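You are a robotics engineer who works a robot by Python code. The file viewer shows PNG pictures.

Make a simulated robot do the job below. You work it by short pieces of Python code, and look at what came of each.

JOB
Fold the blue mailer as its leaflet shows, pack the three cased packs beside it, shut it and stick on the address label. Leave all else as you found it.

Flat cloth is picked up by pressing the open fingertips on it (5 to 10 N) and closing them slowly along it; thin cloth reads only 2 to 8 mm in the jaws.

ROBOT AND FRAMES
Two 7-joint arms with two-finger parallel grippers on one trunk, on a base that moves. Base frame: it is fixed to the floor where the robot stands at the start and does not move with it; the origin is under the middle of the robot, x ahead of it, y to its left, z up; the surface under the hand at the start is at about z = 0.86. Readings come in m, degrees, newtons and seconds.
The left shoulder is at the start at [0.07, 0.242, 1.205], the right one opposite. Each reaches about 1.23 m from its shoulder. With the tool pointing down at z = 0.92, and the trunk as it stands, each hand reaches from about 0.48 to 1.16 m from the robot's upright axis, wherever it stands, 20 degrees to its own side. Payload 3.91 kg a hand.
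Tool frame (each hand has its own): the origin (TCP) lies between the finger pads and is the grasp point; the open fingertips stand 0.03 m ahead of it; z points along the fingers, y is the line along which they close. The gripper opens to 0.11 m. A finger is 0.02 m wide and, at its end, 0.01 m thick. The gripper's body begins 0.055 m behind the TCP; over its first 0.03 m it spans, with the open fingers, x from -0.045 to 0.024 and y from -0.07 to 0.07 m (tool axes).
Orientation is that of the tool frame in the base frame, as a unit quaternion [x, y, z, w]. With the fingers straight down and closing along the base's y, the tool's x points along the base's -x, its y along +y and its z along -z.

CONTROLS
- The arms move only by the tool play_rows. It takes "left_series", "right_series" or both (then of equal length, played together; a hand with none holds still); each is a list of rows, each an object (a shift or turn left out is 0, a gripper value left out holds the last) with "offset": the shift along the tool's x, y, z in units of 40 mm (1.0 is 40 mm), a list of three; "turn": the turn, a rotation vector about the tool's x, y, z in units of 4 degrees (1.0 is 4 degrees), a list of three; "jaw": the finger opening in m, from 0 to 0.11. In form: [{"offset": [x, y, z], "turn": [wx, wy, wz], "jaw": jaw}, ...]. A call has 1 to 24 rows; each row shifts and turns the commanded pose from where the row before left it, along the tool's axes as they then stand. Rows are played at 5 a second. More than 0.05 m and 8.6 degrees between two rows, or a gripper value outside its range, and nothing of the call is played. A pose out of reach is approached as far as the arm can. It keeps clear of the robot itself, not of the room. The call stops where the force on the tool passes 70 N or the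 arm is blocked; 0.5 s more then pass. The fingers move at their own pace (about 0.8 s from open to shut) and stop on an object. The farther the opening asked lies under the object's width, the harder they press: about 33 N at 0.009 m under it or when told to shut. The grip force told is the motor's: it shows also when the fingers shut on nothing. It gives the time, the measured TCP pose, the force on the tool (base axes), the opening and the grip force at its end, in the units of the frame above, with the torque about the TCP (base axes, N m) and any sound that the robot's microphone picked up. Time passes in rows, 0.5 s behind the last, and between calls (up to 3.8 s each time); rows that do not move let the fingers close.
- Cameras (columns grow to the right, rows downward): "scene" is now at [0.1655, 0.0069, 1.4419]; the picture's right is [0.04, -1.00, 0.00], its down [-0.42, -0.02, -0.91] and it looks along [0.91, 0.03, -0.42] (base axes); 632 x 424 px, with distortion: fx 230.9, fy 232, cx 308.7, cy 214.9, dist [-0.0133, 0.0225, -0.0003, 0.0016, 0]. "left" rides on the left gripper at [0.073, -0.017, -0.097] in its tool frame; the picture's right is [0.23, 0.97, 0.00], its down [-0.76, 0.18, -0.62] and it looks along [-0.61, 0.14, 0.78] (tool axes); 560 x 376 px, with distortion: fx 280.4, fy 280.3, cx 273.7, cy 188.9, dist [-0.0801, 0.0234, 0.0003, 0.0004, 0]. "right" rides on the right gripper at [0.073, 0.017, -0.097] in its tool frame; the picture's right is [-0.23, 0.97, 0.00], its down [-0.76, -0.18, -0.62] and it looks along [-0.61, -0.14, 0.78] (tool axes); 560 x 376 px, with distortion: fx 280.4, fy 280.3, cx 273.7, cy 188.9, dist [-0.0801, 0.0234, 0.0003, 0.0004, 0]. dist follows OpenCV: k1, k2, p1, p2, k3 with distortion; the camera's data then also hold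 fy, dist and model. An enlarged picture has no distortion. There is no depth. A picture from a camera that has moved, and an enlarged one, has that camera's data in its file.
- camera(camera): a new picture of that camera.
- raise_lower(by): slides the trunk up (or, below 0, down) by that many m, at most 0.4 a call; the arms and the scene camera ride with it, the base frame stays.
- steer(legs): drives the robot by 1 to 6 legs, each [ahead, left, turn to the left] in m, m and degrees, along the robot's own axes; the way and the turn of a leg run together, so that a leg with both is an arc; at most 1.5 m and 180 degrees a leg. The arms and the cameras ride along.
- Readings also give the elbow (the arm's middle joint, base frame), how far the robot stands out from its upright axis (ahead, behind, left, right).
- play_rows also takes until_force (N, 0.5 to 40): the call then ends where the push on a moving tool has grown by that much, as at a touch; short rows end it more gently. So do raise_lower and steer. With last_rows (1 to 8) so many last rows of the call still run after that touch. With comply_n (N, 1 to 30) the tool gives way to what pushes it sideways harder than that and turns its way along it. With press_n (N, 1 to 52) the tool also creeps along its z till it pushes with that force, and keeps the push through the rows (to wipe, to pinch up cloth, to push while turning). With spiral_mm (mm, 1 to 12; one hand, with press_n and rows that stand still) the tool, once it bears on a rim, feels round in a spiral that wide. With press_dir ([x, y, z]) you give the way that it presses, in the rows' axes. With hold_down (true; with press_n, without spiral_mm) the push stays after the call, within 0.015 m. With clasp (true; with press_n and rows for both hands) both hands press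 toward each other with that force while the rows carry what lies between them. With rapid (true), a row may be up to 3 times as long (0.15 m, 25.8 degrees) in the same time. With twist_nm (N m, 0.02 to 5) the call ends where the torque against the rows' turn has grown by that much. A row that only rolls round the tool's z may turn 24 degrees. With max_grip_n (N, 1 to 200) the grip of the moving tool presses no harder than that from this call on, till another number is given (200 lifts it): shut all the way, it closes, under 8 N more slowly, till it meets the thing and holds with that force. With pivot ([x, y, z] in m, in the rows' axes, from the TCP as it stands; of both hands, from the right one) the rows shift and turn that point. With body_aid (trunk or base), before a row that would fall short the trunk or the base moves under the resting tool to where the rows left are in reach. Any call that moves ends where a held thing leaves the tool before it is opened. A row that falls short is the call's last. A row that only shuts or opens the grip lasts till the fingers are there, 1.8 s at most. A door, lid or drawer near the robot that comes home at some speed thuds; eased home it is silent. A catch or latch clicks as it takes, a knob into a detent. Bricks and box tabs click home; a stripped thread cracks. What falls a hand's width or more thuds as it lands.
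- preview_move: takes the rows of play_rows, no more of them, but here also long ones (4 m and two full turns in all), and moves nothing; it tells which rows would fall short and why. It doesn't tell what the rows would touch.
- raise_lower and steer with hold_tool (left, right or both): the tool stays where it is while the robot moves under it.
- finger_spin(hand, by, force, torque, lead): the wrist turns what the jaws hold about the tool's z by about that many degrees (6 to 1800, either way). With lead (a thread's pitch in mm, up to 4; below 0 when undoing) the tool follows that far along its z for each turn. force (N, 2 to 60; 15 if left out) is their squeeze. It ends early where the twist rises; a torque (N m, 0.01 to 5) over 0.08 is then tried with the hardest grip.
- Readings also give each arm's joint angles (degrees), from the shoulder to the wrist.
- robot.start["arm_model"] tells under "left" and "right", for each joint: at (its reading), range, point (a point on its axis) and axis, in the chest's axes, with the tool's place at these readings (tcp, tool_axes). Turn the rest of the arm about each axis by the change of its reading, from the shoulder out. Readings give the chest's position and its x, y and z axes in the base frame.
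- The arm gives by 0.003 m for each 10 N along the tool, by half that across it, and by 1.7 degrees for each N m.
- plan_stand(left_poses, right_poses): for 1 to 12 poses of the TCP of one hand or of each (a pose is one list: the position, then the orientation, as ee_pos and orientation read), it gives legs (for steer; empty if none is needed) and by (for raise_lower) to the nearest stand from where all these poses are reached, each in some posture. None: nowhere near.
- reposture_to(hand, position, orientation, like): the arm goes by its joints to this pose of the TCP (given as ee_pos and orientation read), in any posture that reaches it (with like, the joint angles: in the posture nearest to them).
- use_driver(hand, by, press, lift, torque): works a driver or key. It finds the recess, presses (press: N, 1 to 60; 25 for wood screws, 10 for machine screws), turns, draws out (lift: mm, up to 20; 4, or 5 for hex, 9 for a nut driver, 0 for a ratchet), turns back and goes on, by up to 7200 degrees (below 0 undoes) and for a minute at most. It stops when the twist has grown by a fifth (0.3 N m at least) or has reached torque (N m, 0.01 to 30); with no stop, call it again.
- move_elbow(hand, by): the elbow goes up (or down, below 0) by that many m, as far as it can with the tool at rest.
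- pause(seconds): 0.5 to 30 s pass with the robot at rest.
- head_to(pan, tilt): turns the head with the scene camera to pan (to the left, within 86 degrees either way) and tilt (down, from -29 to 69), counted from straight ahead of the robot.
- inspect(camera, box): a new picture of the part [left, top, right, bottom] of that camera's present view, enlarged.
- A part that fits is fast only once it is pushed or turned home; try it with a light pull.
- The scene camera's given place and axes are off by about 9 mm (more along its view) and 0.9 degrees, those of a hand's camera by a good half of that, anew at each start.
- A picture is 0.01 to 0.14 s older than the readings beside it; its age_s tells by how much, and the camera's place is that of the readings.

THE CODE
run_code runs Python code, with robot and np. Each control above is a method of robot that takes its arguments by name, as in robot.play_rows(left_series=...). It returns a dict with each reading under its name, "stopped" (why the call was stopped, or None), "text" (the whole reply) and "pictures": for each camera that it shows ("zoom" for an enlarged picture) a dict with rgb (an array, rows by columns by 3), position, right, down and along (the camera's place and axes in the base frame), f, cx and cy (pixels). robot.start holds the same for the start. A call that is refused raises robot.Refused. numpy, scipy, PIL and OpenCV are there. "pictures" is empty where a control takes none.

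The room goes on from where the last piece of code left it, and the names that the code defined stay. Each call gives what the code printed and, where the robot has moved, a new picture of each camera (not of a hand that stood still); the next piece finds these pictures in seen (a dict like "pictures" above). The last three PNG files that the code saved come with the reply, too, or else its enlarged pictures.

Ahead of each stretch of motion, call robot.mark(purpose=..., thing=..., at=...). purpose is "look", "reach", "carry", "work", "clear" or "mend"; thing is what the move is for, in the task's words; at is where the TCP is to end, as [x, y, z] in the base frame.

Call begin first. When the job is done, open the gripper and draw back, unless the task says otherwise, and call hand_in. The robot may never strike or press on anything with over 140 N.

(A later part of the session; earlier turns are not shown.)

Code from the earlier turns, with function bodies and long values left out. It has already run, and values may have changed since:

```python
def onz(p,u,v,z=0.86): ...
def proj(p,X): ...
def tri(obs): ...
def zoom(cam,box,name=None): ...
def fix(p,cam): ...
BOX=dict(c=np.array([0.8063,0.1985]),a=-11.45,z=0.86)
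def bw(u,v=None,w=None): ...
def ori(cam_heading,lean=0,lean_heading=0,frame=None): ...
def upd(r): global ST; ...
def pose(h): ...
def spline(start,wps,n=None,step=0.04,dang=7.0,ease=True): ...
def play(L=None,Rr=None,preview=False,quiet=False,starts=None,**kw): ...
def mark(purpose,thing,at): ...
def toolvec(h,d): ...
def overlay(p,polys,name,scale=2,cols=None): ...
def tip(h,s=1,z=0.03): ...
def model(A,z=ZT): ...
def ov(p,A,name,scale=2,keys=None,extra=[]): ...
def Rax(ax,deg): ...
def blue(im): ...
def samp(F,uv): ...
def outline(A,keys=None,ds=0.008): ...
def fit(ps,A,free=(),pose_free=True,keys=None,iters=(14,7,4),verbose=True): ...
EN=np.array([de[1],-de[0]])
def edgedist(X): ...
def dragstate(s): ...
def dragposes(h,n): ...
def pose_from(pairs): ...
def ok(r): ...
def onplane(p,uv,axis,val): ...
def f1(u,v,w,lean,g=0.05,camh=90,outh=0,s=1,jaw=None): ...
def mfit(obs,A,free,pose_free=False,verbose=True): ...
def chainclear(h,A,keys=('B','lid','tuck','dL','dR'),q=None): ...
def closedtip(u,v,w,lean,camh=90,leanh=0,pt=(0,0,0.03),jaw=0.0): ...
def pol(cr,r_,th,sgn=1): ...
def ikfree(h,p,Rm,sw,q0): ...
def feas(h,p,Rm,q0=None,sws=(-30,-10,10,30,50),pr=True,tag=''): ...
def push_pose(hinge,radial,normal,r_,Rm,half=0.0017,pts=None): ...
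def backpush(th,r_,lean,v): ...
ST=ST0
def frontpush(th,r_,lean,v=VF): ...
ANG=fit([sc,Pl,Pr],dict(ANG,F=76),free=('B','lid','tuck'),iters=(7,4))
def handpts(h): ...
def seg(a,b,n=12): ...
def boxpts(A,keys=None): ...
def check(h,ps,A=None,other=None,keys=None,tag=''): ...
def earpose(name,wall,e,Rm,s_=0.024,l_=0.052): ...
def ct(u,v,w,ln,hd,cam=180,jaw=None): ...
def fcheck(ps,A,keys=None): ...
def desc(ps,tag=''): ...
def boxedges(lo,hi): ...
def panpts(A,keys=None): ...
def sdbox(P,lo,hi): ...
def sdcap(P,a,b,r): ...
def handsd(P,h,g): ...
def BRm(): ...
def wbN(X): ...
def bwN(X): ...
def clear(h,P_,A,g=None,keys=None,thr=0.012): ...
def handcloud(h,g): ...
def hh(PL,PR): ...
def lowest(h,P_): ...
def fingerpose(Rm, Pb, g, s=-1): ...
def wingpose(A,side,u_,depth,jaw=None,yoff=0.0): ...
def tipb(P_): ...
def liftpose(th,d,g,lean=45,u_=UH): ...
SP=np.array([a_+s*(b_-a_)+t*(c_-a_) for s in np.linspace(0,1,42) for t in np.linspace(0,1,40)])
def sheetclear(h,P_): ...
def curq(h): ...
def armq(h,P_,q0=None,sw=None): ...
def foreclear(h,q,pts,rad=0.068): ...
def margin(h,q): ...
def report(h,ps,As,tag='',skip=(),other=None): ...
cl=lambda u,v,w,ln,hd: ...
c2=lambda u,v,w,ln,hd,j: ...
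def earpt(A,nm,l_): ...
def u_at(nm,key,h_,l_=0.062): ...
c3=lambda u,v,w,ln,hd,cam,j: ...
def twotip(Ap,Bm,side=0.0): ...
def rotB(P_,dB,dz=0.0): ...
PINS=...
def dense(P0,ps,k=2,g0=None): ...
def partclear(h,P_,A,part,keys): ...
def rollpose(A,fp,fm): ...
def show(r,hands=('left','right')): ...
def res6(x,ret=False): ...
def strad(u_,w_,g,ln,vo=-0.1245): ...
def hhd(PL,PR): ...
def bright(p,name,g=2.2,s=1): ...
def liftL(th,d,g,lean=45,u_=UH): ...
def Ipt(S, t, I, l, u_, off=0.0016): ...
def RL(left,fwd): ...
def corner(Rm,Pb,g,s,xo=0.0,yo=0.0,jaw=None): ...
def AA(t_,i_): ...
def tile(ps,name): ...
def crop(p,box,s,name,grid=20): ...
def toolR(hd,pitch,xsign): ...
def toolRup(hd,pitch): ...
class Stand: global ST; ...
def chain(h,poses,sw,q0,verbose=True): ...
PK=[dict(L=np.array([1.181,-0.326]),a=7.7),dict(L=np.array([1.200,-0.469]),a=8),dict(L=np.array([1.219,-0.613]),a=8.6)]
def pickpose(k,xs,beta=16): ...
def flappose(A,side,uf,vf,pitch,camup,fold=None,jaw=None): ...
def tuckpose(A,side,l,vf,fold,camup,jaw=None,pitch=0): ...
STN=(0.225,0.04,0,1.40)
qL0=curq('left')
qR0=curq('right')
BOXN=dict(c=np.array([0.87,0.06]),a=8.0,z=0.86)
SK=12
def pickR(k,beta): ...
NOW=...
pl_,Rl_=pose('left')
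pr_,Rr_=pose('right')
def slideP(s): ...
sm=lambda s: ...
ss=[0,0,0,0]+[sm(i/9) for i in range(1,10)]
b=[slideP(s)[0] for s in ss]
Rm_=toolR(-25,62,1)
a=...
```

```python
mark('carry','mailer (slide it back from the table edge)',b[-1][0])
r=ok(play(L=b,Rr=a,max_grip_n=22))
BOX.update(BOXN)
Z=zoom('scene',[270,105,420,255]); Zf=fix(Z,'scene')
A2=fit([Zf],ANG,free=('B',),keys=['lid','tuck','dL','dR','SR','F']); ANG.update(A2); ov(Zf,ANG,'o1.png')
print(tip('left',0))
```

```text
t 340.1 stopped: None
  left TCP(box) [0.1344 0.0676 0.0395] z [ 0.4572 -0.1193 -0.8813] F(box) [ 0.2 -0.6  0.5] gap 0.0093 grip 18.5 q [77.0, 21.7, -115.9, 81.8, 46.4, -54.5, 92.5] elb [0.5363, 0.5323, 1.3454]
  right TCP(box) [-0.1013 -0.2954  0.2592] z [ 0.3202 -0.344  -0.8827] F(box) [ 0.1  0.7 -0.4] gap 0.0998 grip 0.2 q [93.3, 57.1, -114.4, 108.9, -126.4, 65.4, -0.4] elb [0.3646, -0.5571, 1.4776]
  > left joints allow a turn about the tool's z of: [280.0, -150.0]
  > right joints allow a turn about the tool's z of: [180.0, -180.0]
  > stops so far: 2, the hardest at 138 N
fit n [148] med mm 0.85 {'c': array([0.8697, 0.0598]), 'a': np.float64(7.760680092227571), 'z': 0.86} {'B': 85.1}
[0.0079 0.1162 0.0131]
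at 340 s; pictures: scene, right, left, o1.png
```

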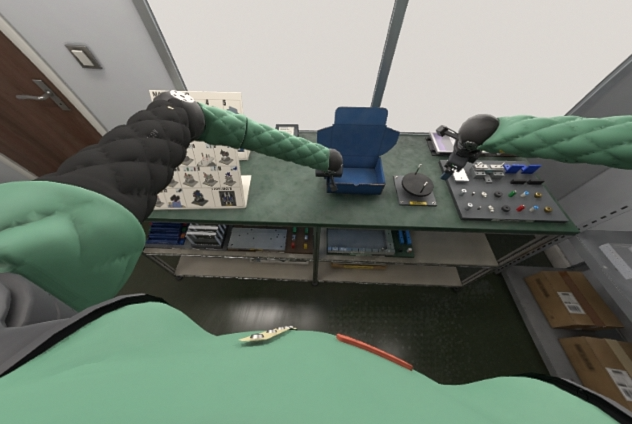

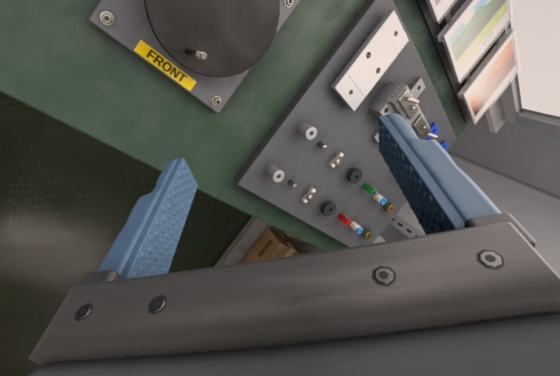

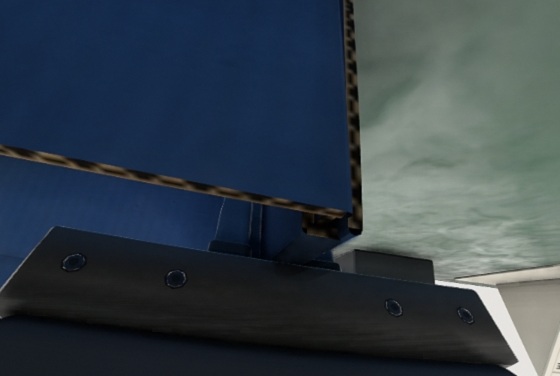

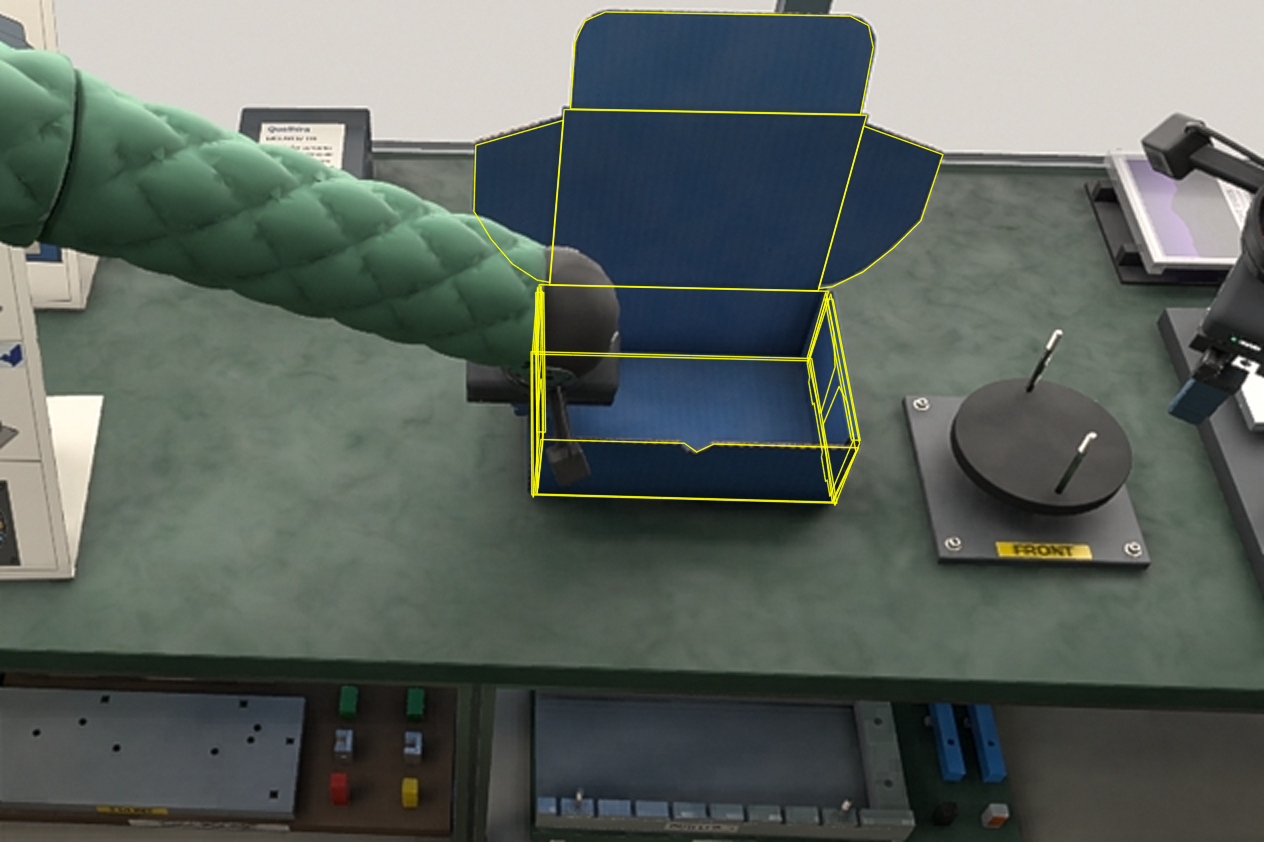

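```python
Rp=toolR(BOX['a'],72,1)@Rax([0,1,0],SK)
for st in [(0.225,0.04,0,1.30),(0.225,0.04,0,1.36),(0.225,0.0,0,1.33),(0.225,0.08,0,1.33)]:
  with Stand(*st):
    for sw in (15,30):
        ps=[(f'p{k}',np.r_[PK[k]['L'],0.93]-0.01*pickR(k,16)[:,2],pickR(k,16)) for k in range(3)]+[('place',bw(0.0,0,0.14),Rp),('low',bw(-0.01,0,0.05),Rp)]
        o=chain('right',ps,sw,curq('right'),False); print(st,sw,[(n,m,np.round(q[3:6]).astype(int).tolist()) for n,m,q in o])
pl_,Rl_=pose('left'); tb=tip('left',0)
PW=c3(-0.01,0.26,0.34,42,90,90,0.05)
W=[(pl_+np.array([0,0,0.075])-0.01*BRm()[:,0],Rl_,0.035),c3(-0.02,0.15,0.17,25,140,160,0.05),PW]
b=[(pl_,Rl_,0.035)]*2+[(pl_+np.array([0,0,0.004]),Rl_,0.035)]+spline((pl_+np.array([0,0,0.004]),Rl_),W,step=0.045,dang=8.2)
report('left',b,[ANG]*len(b),'L')
with Stand(0.225,0.04,0,1.34):
    for sw in (0,12):
        o=chain('left',[('w',PW[0]-np.array([0,0,0.13]),PW[1])],sw,armq('left',b[-1]) if False else np.array([81,61,-103,110,119,-40,-53.])); print(foreclear('left',o[0][2],SP))
```

```text
(0.225, 0.04, 0, 1.3) 15 [('p0', 8, [73, -156, 105]), ('p1', 3, [69, -161, 95]), ('p2', 0, [60, -164, 81]), ('place', 6, [121, -113, 58]), ('low', 23, [119, -123, 55])]
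(0.225, 0.04, 0, 1.3) 30 [('p0', 13, [73, -143, 100]), ('p1', 15, [69, -149, 91]), ('p2', 11, [60, -153, 79]), ('place', 14, [121, -111, 45]), ('low', 17, [119, -122, 44])]
(0.225, 0.04, 0, 1.36) 15 [('p0', 6, [68, -158, 102]), ('p1', 1, [64, -163, 92]), ('p2', -99, [54, -164, 78]), ('place', 3, [119, -119, 56]), ('low', 26, [115, -128, 53])]
(0.225, 0.04, 0, 1.36) 30 [('p0', 14, [68, -144, 98]), ('p1', 14, [64, -150, 89]), ('p2', 9, [54, -155, 76]), ('place', 12, [119, -118, 44]), ('low', 16, [115, -128, 42])]
(0.225, 0.0, 0, 1.33) 15 [('p0', 9, [70, -155, 106]), ('p1', 3, [68, -161, 96]), ('p2', 0, [60, -164, 83]), ('place', 5, [118, -116, 57]), ('low', 27, [115, -125, 54])]
(0.225, 0.0, 0, 1.33) 30 [('p0', 14, [70, -142, 101]), ('p1', 16, [68, -148, 92]), ('p2', 11, [60, -153, 81]), ('place', 15, [118, -114, 45]), ('low', 18, [115, -124, 44])]
(0.225, 0.08, 0, 1.33) 15 [('p0', 5, [71, -159, 102]), ('p1', 1, [66, -163, 91]), ('p2', -99, [55, -164, 76]), ('place', 4, [122, -116, 56]), ('low', 23, [119, -126, 53])]
(0.225, 0.08, 0, 1.33) 30 [('p0', 13, [71, -145, 97]), ('p1', 13, [66, -151, 87]), ('p2', 9, [55, -155, 74]), ('place', 12, [122, -115, 44]), ('low', 15, [119, -126, 42])]
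L 0 [0.008 0.116 0.013] {'f-/base': 4.8, 'body/eFL': 2.0, 'f+/SL': 11.0, 'body/SL': 0.3, 'f+/tL': 11.1, 'body/tL': 0.1, 'body/IL': 0.2} sheet 302 179 lid-fore 125 marg 31 [76, 21, -116, 80, 47, -54, 91] 
L 1 [0.008 0.116 0.013] {'f-/base': 4.8, 'body/eFL': 2.0, 'f+/SL': 11.0, 'body/SL': 0.3, 'f+/tL': 11.1, 'body/tL': 0.1, 'body/IL': 0.2} sheet 302 179 lid-fore 125 marg 31 [76, 21, -116, 80, 47, -54, 91] 
L 2 [0.008 0.116 0.017] {'f-/base': 8.8, 'body/eFL': 6.0, 'f+/SL': 11.0, 'body/SL': 4.2, 'f+/tL': 11.1, 'body/tL': 4.1, 'body/IL': 4.2} sheet 302 180 lid-fore 126 marg 31 [77, 21, -116, 80, 47, -54, 91] 
L 3 [0.005 0.116 0.043] {'f+/SL': 10.6, 'f+/tL': 10.7} sheet 303 186 lid-fore 131 marg 31 [78, 22, -116, 83, 48, -55, 91] 
L 4 [-0.001  0.116  0.083] {'f+/SL': 11.7, 'f+/tL': 11.8} sheet 303 200 lid-fore 143 marg 32 [81, 24, -115, 87, 50, -58, 92] 
L 5 [-0.009  0.12   0.115] {} sheet 291 203 lid-fore 156 marg 32 [84, 27, -115, 91, 53, -54, 85] 
L 6 [-0.016  0.133  0.141] {} sheet 268 201 lid-fore 170 marg 33 [86, 31, -114, 94, 58, -49, 75] 
L 7 [-0.02   0.147  0.165] {} sheet 242 195 lid-fore 182 marg 33 [88, 34, -114, 95, 66, -45, 63] 
L 8 [-0.019  0.159  0.187] {} sheet 223 192 lid-fore 197 marg 33 [89, 37, -114, 97, 70, -42, 52] 
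L 9 [-0.017  0.17   0.21 ] {} sheet 208 190 lid-fore 214 marg 33 [90, 39, -114, 98, 75, -39, 41] 
L 10 [-0.016  0.182  0.231] {} sheet 197 187 lid-fore 232 marg 33 [92, 41, -114, 98, 81, -36, 28] 
L 11 [-0.015  0.194  0.252] {} sheet 185 184 lid-fore 250 marg 33 [93, 43, -114, 98, 89, -34, 13] 
L 12 [-0.014  0.206  0.272] {} sheet 163 181 lid-fore 267 marg 33 [95, 45, -114, 98, 99, -34, -2] 
L 13 [-0.013  0.218  0.291] {} sheet 144 179 lid-fore 283 marg 33 [96, 47, -114, 97, 109, -35, -18] 
L 14 [-0.012  0.231  0.308] {} sheet 129 179 lid-fore 299 marg 33 [97, 48, -114, 96, 118, -37, -34] 
L 15 [-0.011  0.244  0.323] {} sheet 119 181 lid-fore 314 marg 33 [98, 49, -114, 95, 127, -40, -48] 
L 16 [-0.01   0.255  0.335] {} sheet 115 183 lid-fore 326 marg 32 [98, 49, -115, 93, 132, -43, -59] 
L 17 [-0.01  0.26  0.34] {} sheet 114 185 lid-fore 331 marg 30 [99, 49, -115, 92, 134, -45, -63] 
   w marg 19 [61, 77, -72, 125, 109, -53, -46] elb [0.44 0.8  1.28]
56
   w marg 19 [106, 76, -122, 125, 117, -43, -52] elb [0.46 0.8  1.37]
63
at 340 s; pictures: none, as the robot has not moved
```

```python
PW=c3(0.01,0.225,0.245,42,90,90,0.05)
W=[(pl_+np.array([0,0,0.075])-0.01*BRm()[:,0],Rl_,0.035),c3(-0.015,0.145,0.15,25,140,160,0.05),PW]
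b=[(pl_,Rl_,0.035)]*2+[(pl_+np.array([0,0,0.004]),Rl_,0.035)]+spline((pl_+np.array([0,0,0.004]),Rl_),W,step=0.045,dang=8.2)
print([(min(clear('left',x,ANG,thr=0.05).values(),default=99),sheetclear('left',x)) for x in b[4:]])
mark('clear','mailer',PW[0])
r=ok(play(L=b,max_grip_n=200))
mark('reach','cased packs',pose('right')[0]+np.array([0.253,-0.098,0]))
r=upd(robot.steer(legs=[[0.253,-0.099,0.0]],hold_tool='left')); show(r); print([l for l in r['text'].split('\n') if l.startswith(('robot x','chest pos','trunk'))])
print(foreclear('left',curq('left'),SP),tip('left',0))
```

```text
[(np.float64(11.9), 303), (np.float64(35.1), 291), (99, 268), (99, 243), (99, 225), (99, 208), (99, 194), (99, 181), (99, 158), (99, 134), (99, 112), (99, 93), (99, 81), (99, 77)]
t 344.4 stopped: None
  left TCP(box) [0.0091 0.2471 0.2679] z [-0.0009 -0.6673 -0.7448] F(box) [-0.2 -0.5  0. ] gap 0.0501 grip 0.1 q [79.7, 46.4, -95.6, 87.4, 118.7, -47.8, -58.2] elb [0.4293, 0.7298, 1.3995]
  right TCP(box) [-0.1406 -0.2936  0.2587] z [ 0.3965 -0.2502 -0.8833] F(box) [ 1.  -0.3 -0.4] gap 0.0998 grip 0.0 q [93.3, 57.2, -114.3, 108.9, -126.2, 65.3, -0.6] elb [0.3607, -0.5596, 1.4753]
  > left joints allow a turn about the tool's z of: [120.0, -250.0]
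  > stops so far: 2, the hardest at 138 N
t 350.3 stopped: None
  left TCP(box) [0.0077 0.2477 0.2677] z [-0.0006 -0.6696 -0.7428] F(box) [ 0.4  0.5 -0.2] gap 0.0501 grip 0.1 q [79.2, 72.7, -101.2, 119.9, 109.3, -40.9, -52.3] elb [0.4787, 0.7704, 1.4261]
  right TCP(box) [ 0.0965 -0.4254  0.2595] z [ 0.3965 -0.2502 -0.8833] F(box) [0.1 0.7 0.5] gap 0.0998 grip 0.0 q [93.3, 57.1, -114.3, 108.5, -126.0, 65.2, -0.8] elb [0.6177, -0.6569, 1.476]
  > stops so far: 2, the hardest at 138 N
['trunk travel left (down, up): [-0.917, 0.023]', 'robot x, y, heading: [0.2236, 0.0235, 0.3]', 'chest position: [0.2343, 0.0209, 1.4715]']
116 [0.0077 0.2277 0.2454]
at 350 s; pictures: scene, right, left
```

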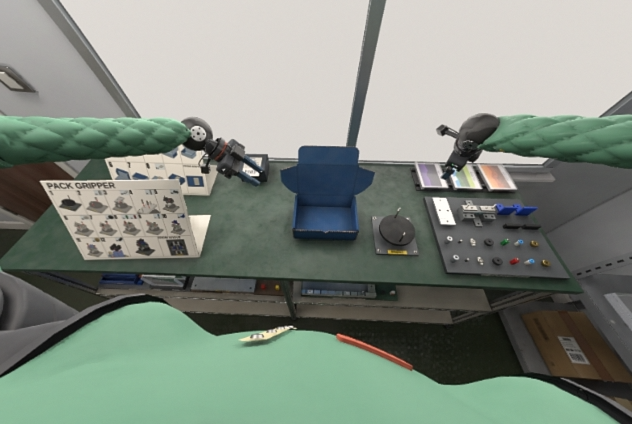

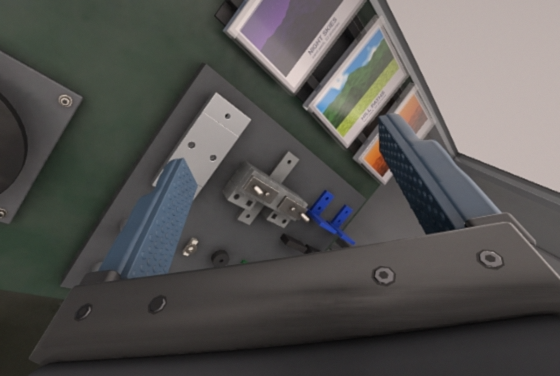

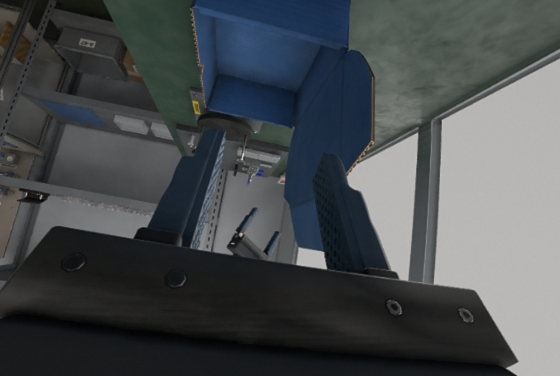

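```python
Zb=fix(zoom('scene',[262,135,402,250]),'scene')
A2=fit([Zb],ANG,free=('B','F'),keys=['lid','tuck','dL','dR','SR','SL','F']); ANG.update(A2); ov(Zb,ANG,'o1.png')
Ps=fix(zoom('scene',[408,150,468,200]),'scene'); crop(Ps,(0,0,632,421),2,'c1.png',40)
Pr=fix(zoom('right',[200,0,440,180]),'right'); crop(Pr,(0,0,560,375),2,'c2.png',40)
```

```text
fit n [186] med mm 0.62 {'c': array([0.8687, 0.0626]), 'a': np.float64(8.04405969941098), 'z': 0.86} {'B': 85.8, 'F': 87.1}
at 350 s; pictures: o1.png, c1.png, c2.png
```

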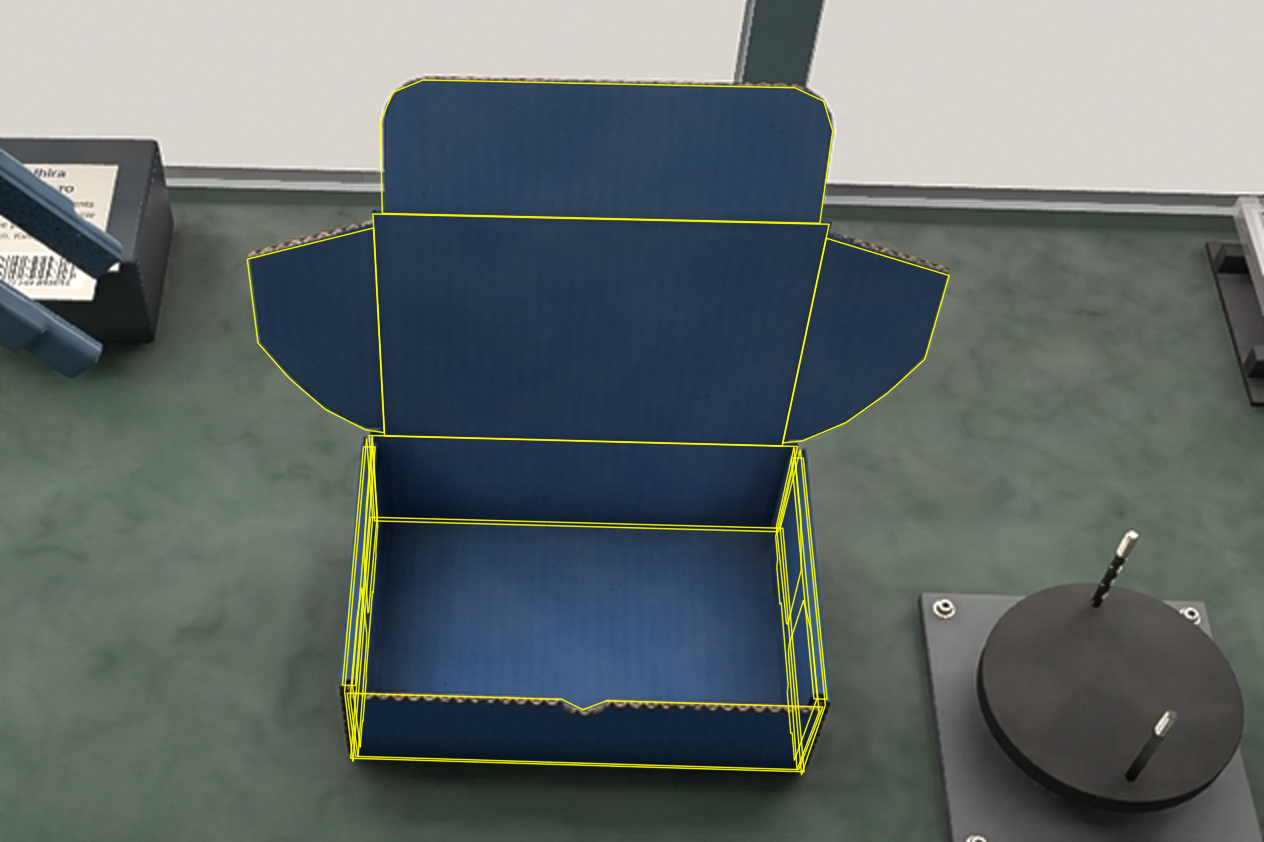

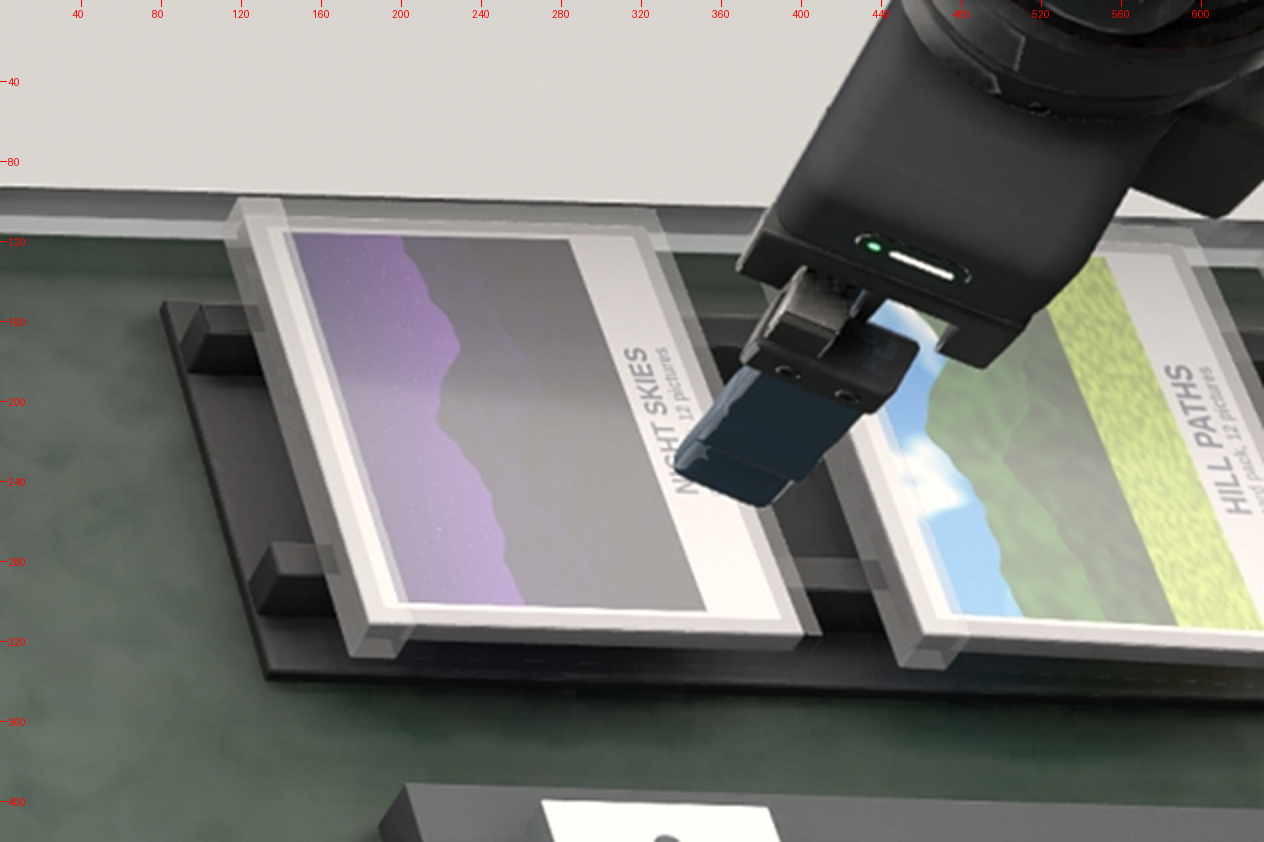

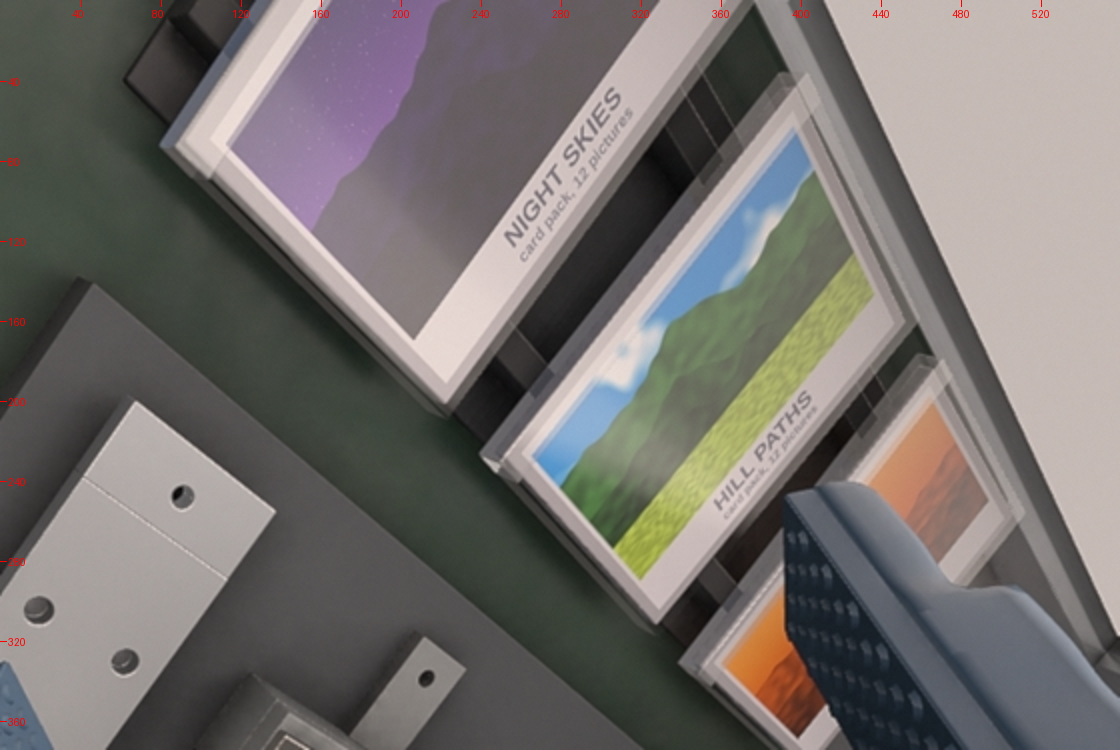

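```python
h=lambda x,y:(x/2-0.25,y/2-0.25)
for k,(a_,b_) in dict(tray=((268,674),(126,80)),flt=((370,624),(173,150)),flb=((349,657),(161,147)),p2flt=((924,633),(494,458)),p2flb=((901,667),(481,456)),kit=((407,784),(93,283))).items(): print(k,tri([(Ps,*h(*a_)),(Pr,*h(*b_))]))
def vlen(p,a_,b_,zt):
    X=onz(p,*h(*a_),zt); zs=np.linspace(0,0.03,301); e=[np.linalg.norm(proj(p,(X-[0,0,z])[None])[0]-h(*b_)) for z in zs]; return np.round(X,4),zs[np.argmin(e)],round(min(e),1)
print('pack',vlen(Ps,(370,624),(349,657),0.894)); print('rail',vlen(Ps,(273,576),(257,614),0.881)); print('rail2',vlen(Ps,(203,338),(188,374),0.881)); print('tray',vlen(Ps,(268,674),(264,681),0.863))
for k,(pt,z_) in dict(bl=((240,199),.894),br=((655,210),.894),fl=((370,624),.894),fr=((823,635),.894),r1f=((273,576),.881),r1b=((263,543),.881),r2f=((203,338),.881),r2b=((198,306),.881),trayfl=((268,674),.863),traybl=((165,302),.863)).items():
    X=onz(Ps,*h(*pt),z_); print(k,np.round(X,4),round(float(edgedist(X)),4))
```

```text
tray (array([ 1.1114, -0.326 ,  0.8602]), array([0.0018, 0.0018]))
flt (array([ 1.1015, -0.3386,  0.8942]), array([0.002, 0.002]))
flb (array([ 1.103 , -0.3392,  0.8795]), array([0.0021, 0.0021]))
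p2flt (array([ 1.1215, -0.4762,  0.8964]), array([0.0007, 0.0007]))
p2flb (array([ 1.122 , -0.4786,  0.8835]), array([0.0021, 0.0021]))
kit (array([ 1.0647, -0.3507,  0.8765]), array([0.0015, 0.0015]))
pack (array([ 1.1021, -0.3366,  0.894 ]), np.float64(0.013199999999999998), np.float64(0.4))
rail (array([ 1.1276, -0.3191,  0.881 ]), np.float64(0.014199999999999999), np.float64(2.5))
rail2 (array([ 1.2149, -0.3073,  0.881 ]), np.float64(0.013499999999999998), np.float64(1.5))
tray (array([ 1.1093, -0.323 ,  0.863 ]), np.float64(0.0029), np.float64(0.1))
bl [ 1.2584 -0.3158  0.894 ] 0.5731
br [ 1.2738 -0.43    0.894 ] 0.5729
fl [ 1.1021 -0.3366  0.894 ] 0.4154
fr [ 1.1183 -0.4512  0.894 ] 0.416
r1f [ 1.1276 -0.3191  0.881 ] 0.443
r1b [ 1.1392 -0.3175  0.881 ] 0.4548
r2f [ 1.2149 -0.3073  0.881 ] 0.5311
r2b [ 1.2275 -0.3068  0.881 ] 0.5437
trayfl [ 1.1093 -0.323   0.863 ] 0.4244
traybl [ 1.2475 -0.3054  0.863 ] 0.5637
at 350 s; pictures: none, as the robot has not moved
```

```python
Zq=fix(zoom('scene',[413,176,433,194]),'scene'); bright(Zq,'c1.png',2.2,2)
PK=[dict(L=np.array([1.1803,-0.3262]),a=7.6),dict(L=np.array([1.200,-0.467]),a=8),dict(L=np.array([1.219,-0.613]),a=8.6)]
BETA=16
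def e_d(k): a_=np.radians(PK[k]['a']-90); return np.array([np.cos(a_),np.sin(a_),0])
def pickP(k,d,z,g=0.108,beta=None):
    """lower pad's tip edge d beyond the pack's left edge at height z"""
    Rm=pickR(k,BETA if beta is None else beta); X=np.r_[PK[k]['L'],z]+d*e_d(k)
    return (X-0.03*Rm[:,2]+g/2*Rm[:,1],Rm,g)
def rails():
    n=np.r_[EN,0]; t=np.array([EN[1],-EN[0],0]); o=np.array([1.1276,-0.3191,0]); pts=[]
    for dn in (0.0015,0.012,0.088,0.1):
        pts+=[o+n*dn+t*s+[0,0,0.879] for s in np.arange(0,0.42,0.004)]
    return np.array(pts)
RAILS=rails()
def ptsclear(h,P_,pts): return {k:round(float(v.min())*1000) for k,v in handsd((pts-P_[0])@P_[1],h,P_[2] or 0).items() if v.min()<0.03}
for k in range(3):
    P_=pickP(k,0.016,0.8735); C=handcloud('right',0.108)@P_[1].T+P_[0]; print(k,lowest('right',P_),ptsclear('right',P_,RAILS),'max depth',round(float(edgedist(C).max()),3))
a=spline(pose('right'),[(np.array([1.11,-0.29,1.04]),toolR(-52,38,1)@Rax([0,1,0],6),0.108),pickP(0,-0.022,0.897)],step=0.04,dang=7.5)
lidp=bwN(np.vstack(list(panpts(ANG,['lid','tuck','dR']).values()))); q=None
for P_ in a:
    q=armq('right',P_,q,sw=25); print(np.round(P_[0],3),lowest('right',P_),ptsclear('right',P_,lidp),foreclear('right',q,lidp),foreclear('right',q,PINS),np.round(q).astype(int).tolist())
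pv=play(Rr=a+[pickP(0,-0.004,0.8735),pickP(0,0.016,0.8735)],preview=True)
pv=play(Rr=a+[pickP(1,0.016,0.8735),pickP(2,0.016,0.8735)],preview=True)
```

```text
0 (np.float64(3.8), np.float64(18.5)) {'f-': 21} max depth 0.576
1 (np.float64(3.8), np.float64(18.5)) {'f-': 12, 'body': 1} max depth 0.576
2 (np.float64(3.8), np.float64(18.5)) {'f-': 10, 'body': 1} max depth 0.574
[ 1.034 -0.339  1.111] (np.float64(192.6), np.float64(262.4)) {} 228 247 [102, 50, -128, 106, -126, 60, 9]
[ 1.053 -0.322  1.095] (np.float64(173.5), np.float64(238.6)) {} 188 217 [98, 47, -126, 104, -132, 64, 18]
[ 1.072 -0.307  1.079] (np.float64(154.5), np.float64(214.3)) {} 148 189 [95, 43, -125, 101, -137, 68, 25]
[ 1.089 -0.296  1.063] (np.float64(135.9), np.float64(189.6)) {} 110 165 [92, 40, -124, 98, -141, 73, 31]
[ 1.105 -0.29   1.046] (np.float64(117.5), np.float64(164.7)) {} 76 144 [89, 37, -123, 94, -144, 77, 37]
[ 1.119 -0.29   1.029] (np.float64(99.6), np.float64(141.1)) {} 47 129 [87, 34, -123, 89, -146, 82, 40]
[ 1.133 -0.29   1.012] (np.float64(82.1), np.float64(117.9)) {'wrist': 28} 26 121 [84, 30, -122, 83, -147, 86, 42]
[ 1.145 -0.29   0.995] (np.float64(64.7), np.float64(94.4)) {'wrist': 8} 19 114 [81, 27, -121, 77, -147, 90, 44]
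[ 1.157 -0.291  0.978] (np.float64(47.6), np.float64(70.6)) {'wrist': 16} 23 106 [78, 23, -121, 70, -148, 94, 45]
[ 1.166 -0.292  0.964] (np.float64(34.0), np.float64(51.5)) {} 25 98 [76, 20, -120, 63, -148, 97, 46]
[ 1.169 -0.292  0.957] (np.float64(27.3), np.float64(42.0)) {} 25 94 [74, 19, -120, 59, -149, 98, 46]
preview 13 every row is in reach
preview 13 every row is in reach
at 350 s; pictures: scene, c1.png
```

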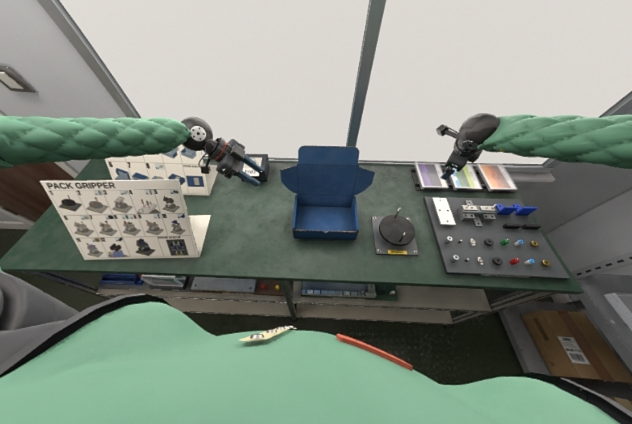

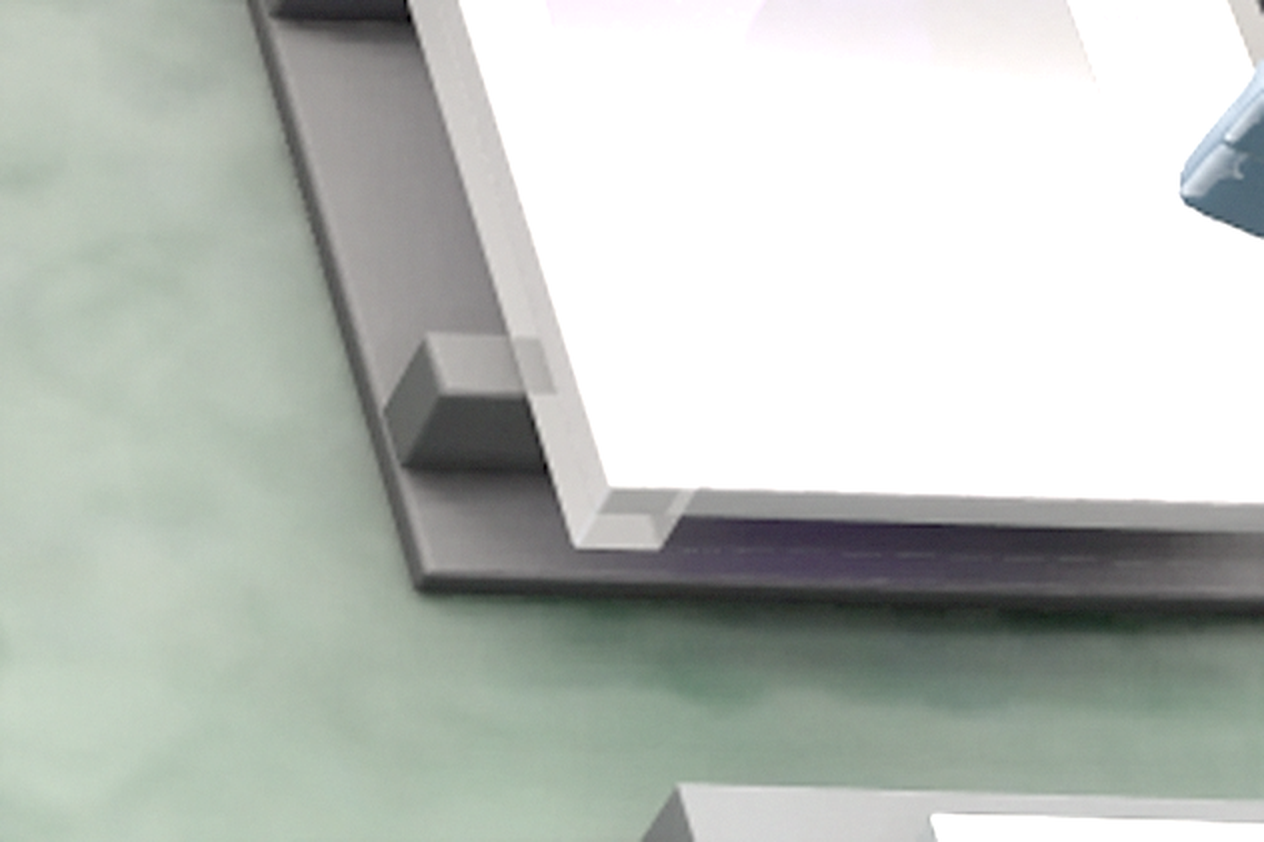

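```python
print('pack',vlen(Zq,(609,488),(576,548),0.892)); print('rail',vlen(Zq,(441,393),(403,467),0.879)); print('tray',vlen(Zq,(420,574),(413,591),0.863))
SK=6
for k in range(3):
    P_=pickP(k,0.016,0.8735); C=handcloud('right',0.108)@P_[1].T+P_[0]; print(k,lowest('right',P_),ptsclear('right',P_,RAILS),'max depth',round(float(edgedist(C).max()),3))
a=spline(pose('right'),[(np.array([1.135,-0.325,1.04]),toolR(-55,40,1)@Rax([0,1,0],3),0.108),pickP(0,-0.02,0.897)],step=0.04,dang=7.5)
q=None
for P_ in a+[pickP(0,-0.004,0.8735)]:
    q=armq('right',P_,q,sw=25); C=handcloud('right',0.108)@P_[1].T+P_[0]
    print(np.round(P_[0],3),lowest('right',P_),ptsclear('right',P_,lidp),foreclear('right',q,lidp),foreclear('right',q,PINS),round(float(edgedist(C).max()),3),np.round(q).astype(int).tolist())
pv=play(Rr=a+[pickP(0,-0.004,0.8735),pickP(0,0.016,0.8735)],preview=True)
Zw=fix(zoom('scene',[380,130,440,175]),'scene'); bright(Zw,'c1.png',1.5,2)
```

```text
pack (array([ 1.1036, -0.3371,  0.892 ]), np.float64(0.0124), np.float64(1.5))
rail (array([ 1.1304, -0.3215,  0.879 ]), np.float64(0.015499999999999998), np.float64(1.9))
tray (array([ 1.1103, -0.3229,  0.863 ]), np.float64(0.0034999999999999996), np.float64(1.3))
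0 (np.float64(4.1), np.float64(20.1)) {'f-': 25} max depth 0.592
1 (np.float64(4.1), np.float64(20.1)) {'f-': 20, 'body': 2} max depth 0.591
2 (np.float64(4.1), np.float64(20.1)) {'f-': 19, 'body': 2} max depth 0.589
[ 1.039 -0.347  1.111] (np.float64(193.0), np.float64(263.0)) {} 232 250 0.414 [102, 51, -128, 105, -125, 60, 8]
[ 1.067 -0.342  1.096] (np.float64(174.6), np.float64(240.4)) {} 200 226 0.438 [98, 47, -126, 101, -130, 64, 15]
[ 1.092 -0.338  1.08 ] (np.float64(156.2), np.float64(217.7)) {} 168 205 0.459 [95, 44, -124, 97, -134, 67, 22]
[ 1.113 -0.333  1.064] (np.float64(138.0), np.float64(194.6)) {} 138 185 0.483 [92, 41, -123, 93, -137, 71, 28]
[ 1.129 -0.327  1.047] (np.float64(119.7), np.float64(170.7)) {} 109 168 0.505 [89, 37, -122, 88, -139, 76, 33]
[ 1.142 -0.322  1.031] (np.float64(101.6), np.float64(146.9)) {} 82 155 0.525 [86, 34, -122, 84, -141, 81, 37]
[ 1.152 -0.316  1.014] (np.float64(83.7), np.float64(122.9)) {} 62 145 0.543 [83, 30, -121, 78, -142, 86, 40]
[ 1.162 -0.309  0.996] (np.float64(66.0), np.float64(98.5)) {} 53 135 0.561 [80, 26, -120, 71, -143, 91, 42]
[ 1.169 -0.302  0.979] (np.float64(48.4), np.float64(73.7)) {} 46 123 0.577 [77, 22, -120, 64, -144, 95, 43]
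[ 1.172 -0.296  0.964] (np.float64(34.5), np.float64(53.7)) {} 37 111 0.587 [75, 18, -120, 58, -144, 98, 44]
[ 1.173 -0.293  0.957] (np.float64(27.6), np.float64(43.6)) {} 32 104 0.592 [74, 17, -120, 54, -144, 100, 45]
[ 1.175 -0.309  0.934] (np.float64(4.1), np.float64(20.1)) {} 38 87 0.592 [72, 16, -119, 51, -146, 98, 44]
preview 13 every row is in reach
at 350 s; pictures: scene, c1.png
```

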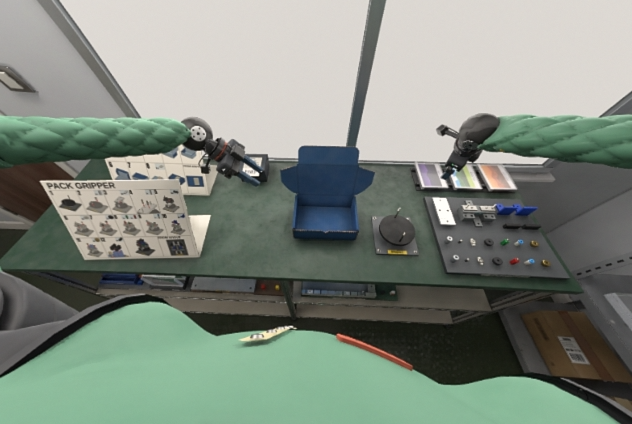

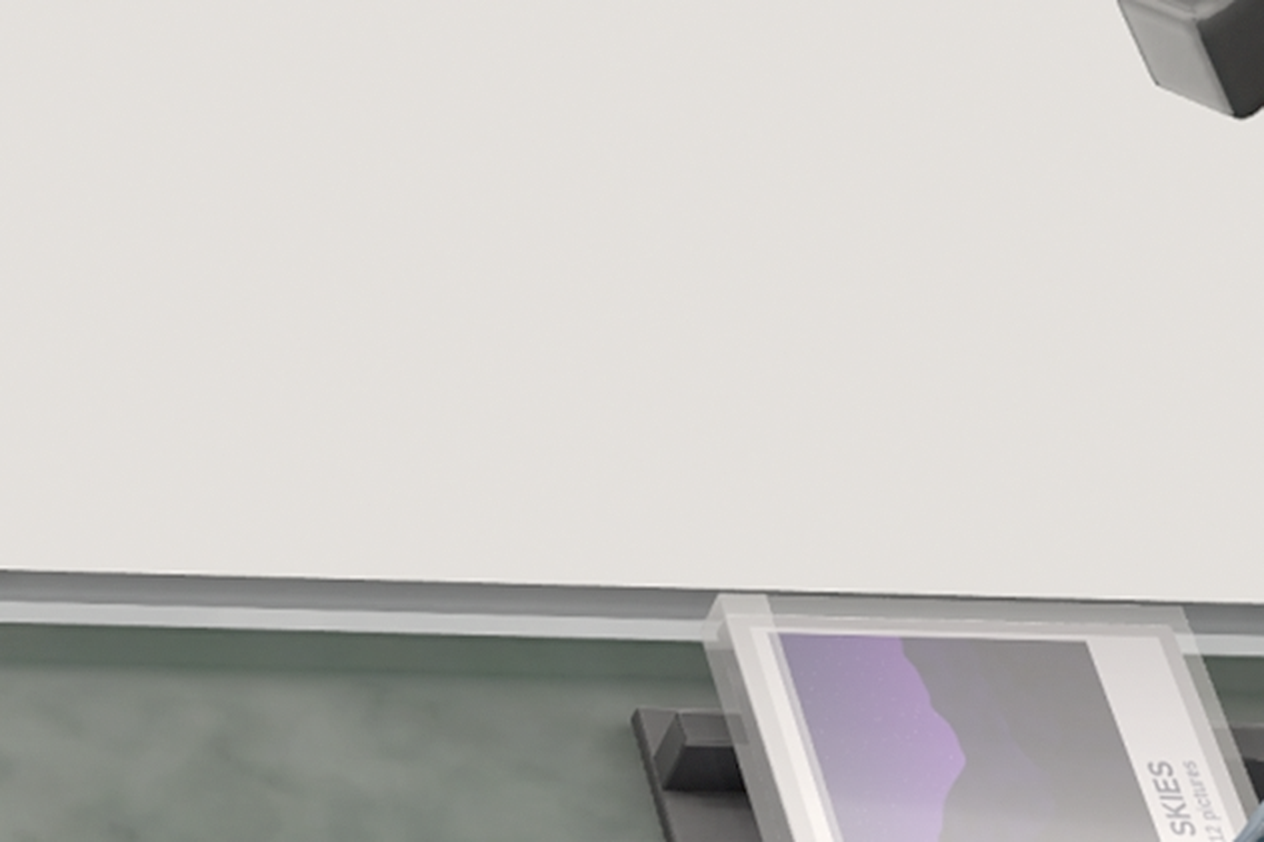

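```python
mark('reach','first cased pack',pickP(0,0.016,0.8735)[0])
r=ok(play(Rr=a))
def padedge(h_,s): p_,R_=pose(h_); return p_+R_@np.array([0,s*ST[h_+'_finger_gap']/2,0.03])
print(padedge('right',-1),foreclear('right',curq('right'),lidp))
pr=fix(robot.inspect(camera='right',box=[0,0,560,376])['pictures']['zoom'],'right')
def packpoly(k,zb=0.879,zt=0.8915):
    ed=e_d(k); el=np.array([-ed[1],ed[0],0]); L=np.r_[PK[k]['L'],0]
    c=[L+el*0.0785,L+el*0.0785+ed*0.115,L-el*0.0785+ed*0.115,L-el*0.0785]; c.append(c[0])
    return [np.array(c)+[0,0,zb],np.array(c)+[0,0,zt]]
overlay(pr,packpoly(0)+packpoly(1)+packpoly(2),'o2.png')
```

```text
t 353.6 stopped: None
  left TCP(box) [0.0114 0.2452 0.2677] z [-0.0053 -0.6705 -0.7419] F(box) [0.  0.3 0.6] gap 0.0501 grip 0.0 q [79.1, 72.7, -101.0, 120.2, 108.8, -40.9, -51.7] elb [0.4787, 0.7704, 1.4261]
  right TCP(box) [ 0.2521 -0.3955  0.0972] z [ 0.0947 -0.9577 -0.2716] F(box) [ 1.  -0.3  0.2] gap 0.1077 grip 0.0 q [74.0, 18.0, -118.7, 56.8, -145.4, 101.1, 45.5] elb [0.7919, -0.3561, 1.3121]
  > right joints allow a turn about the tool's z of: [130.0, -220.0]
  > stops so far: 2, the hardest at 138 N
[ 1.1787 -0.3073  0.8973] 32
at 354 s; pictures: scene, right, o2.png
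```

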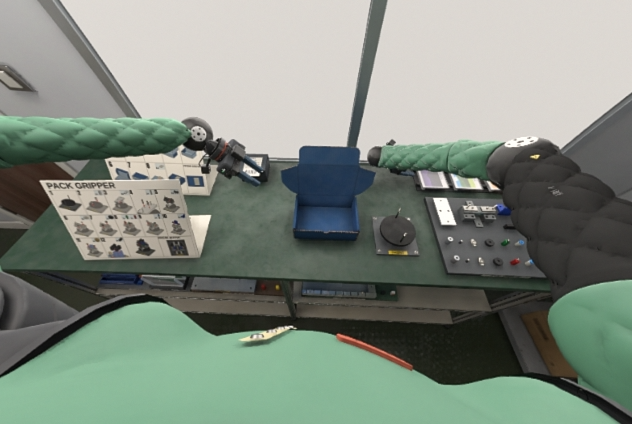

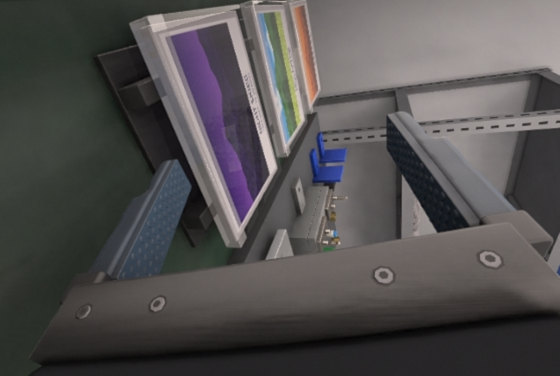

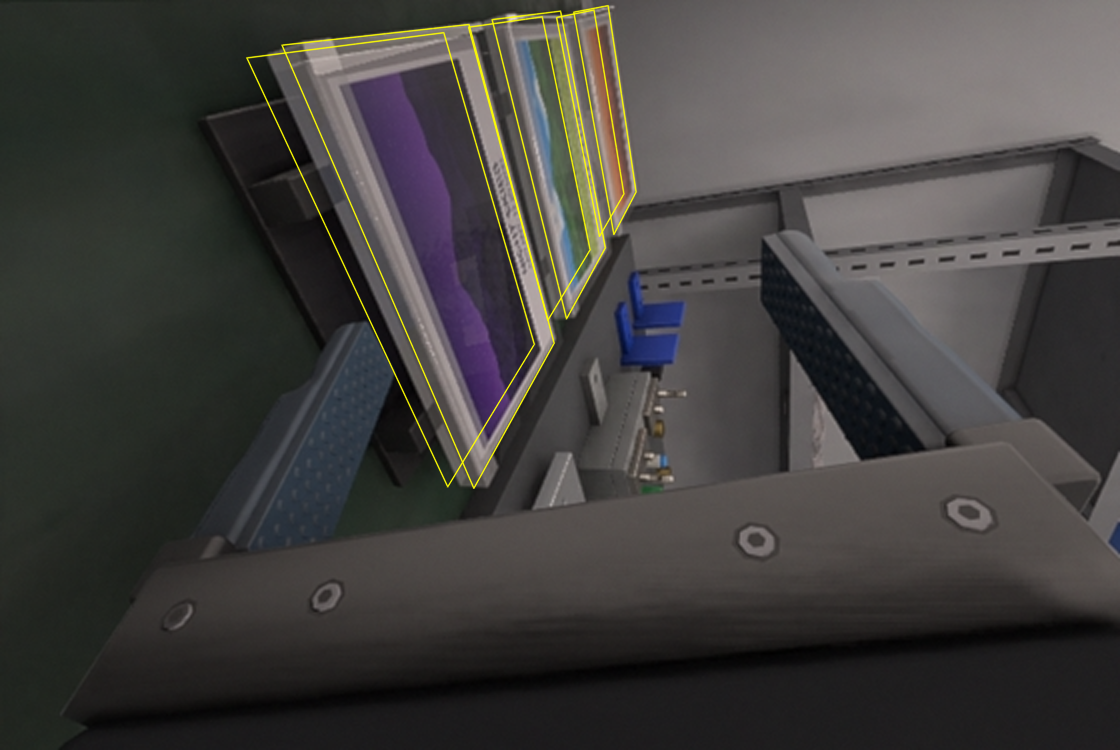

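```python
Za=fix(zoom('right',[85,5,265,125]),'right'); Zc=fix(zoom('right',[135,140,315,260]),'right')
q1=dict(Za); q1['rgb']=np.clip((Za['rgb']/255.)**0.7*380,0,255).astype(np.uint8); q2=dict(Zc); q2['rgb']=np.clip((Zc['rgb']/255.)**0.7*380,0,255).astype(np.uint8)
p_,R_=pose('right'); g=ST['right_finger_gap']
fing=[np.array([p_+R_@np.array(x) for x in [(0.01,-g/2,-0.03),(0.01,-g/2,0.03),(-0.01,-g/2,0.03),(-0.01,-g/2,-0.03)]]),np.array([p_+R_@np.array(x) for x in [(0.01,-g/2,0.03),(0.01,-g/2-0.0095,0.03),(0.01,-g/2-0.0095,0.006)]])]
tray=[np.array([[1.1093,-0.323,0.8635],[1.2475,-0.3054,0.8635]])]
overlay(q1,packpoly(0)+fing+tray,'o1.png'); overlay(q2,packpoly(0)+fing+tray,'o2.png')
```

```text
at 354 s; pictures: o1.png, o2.png
```

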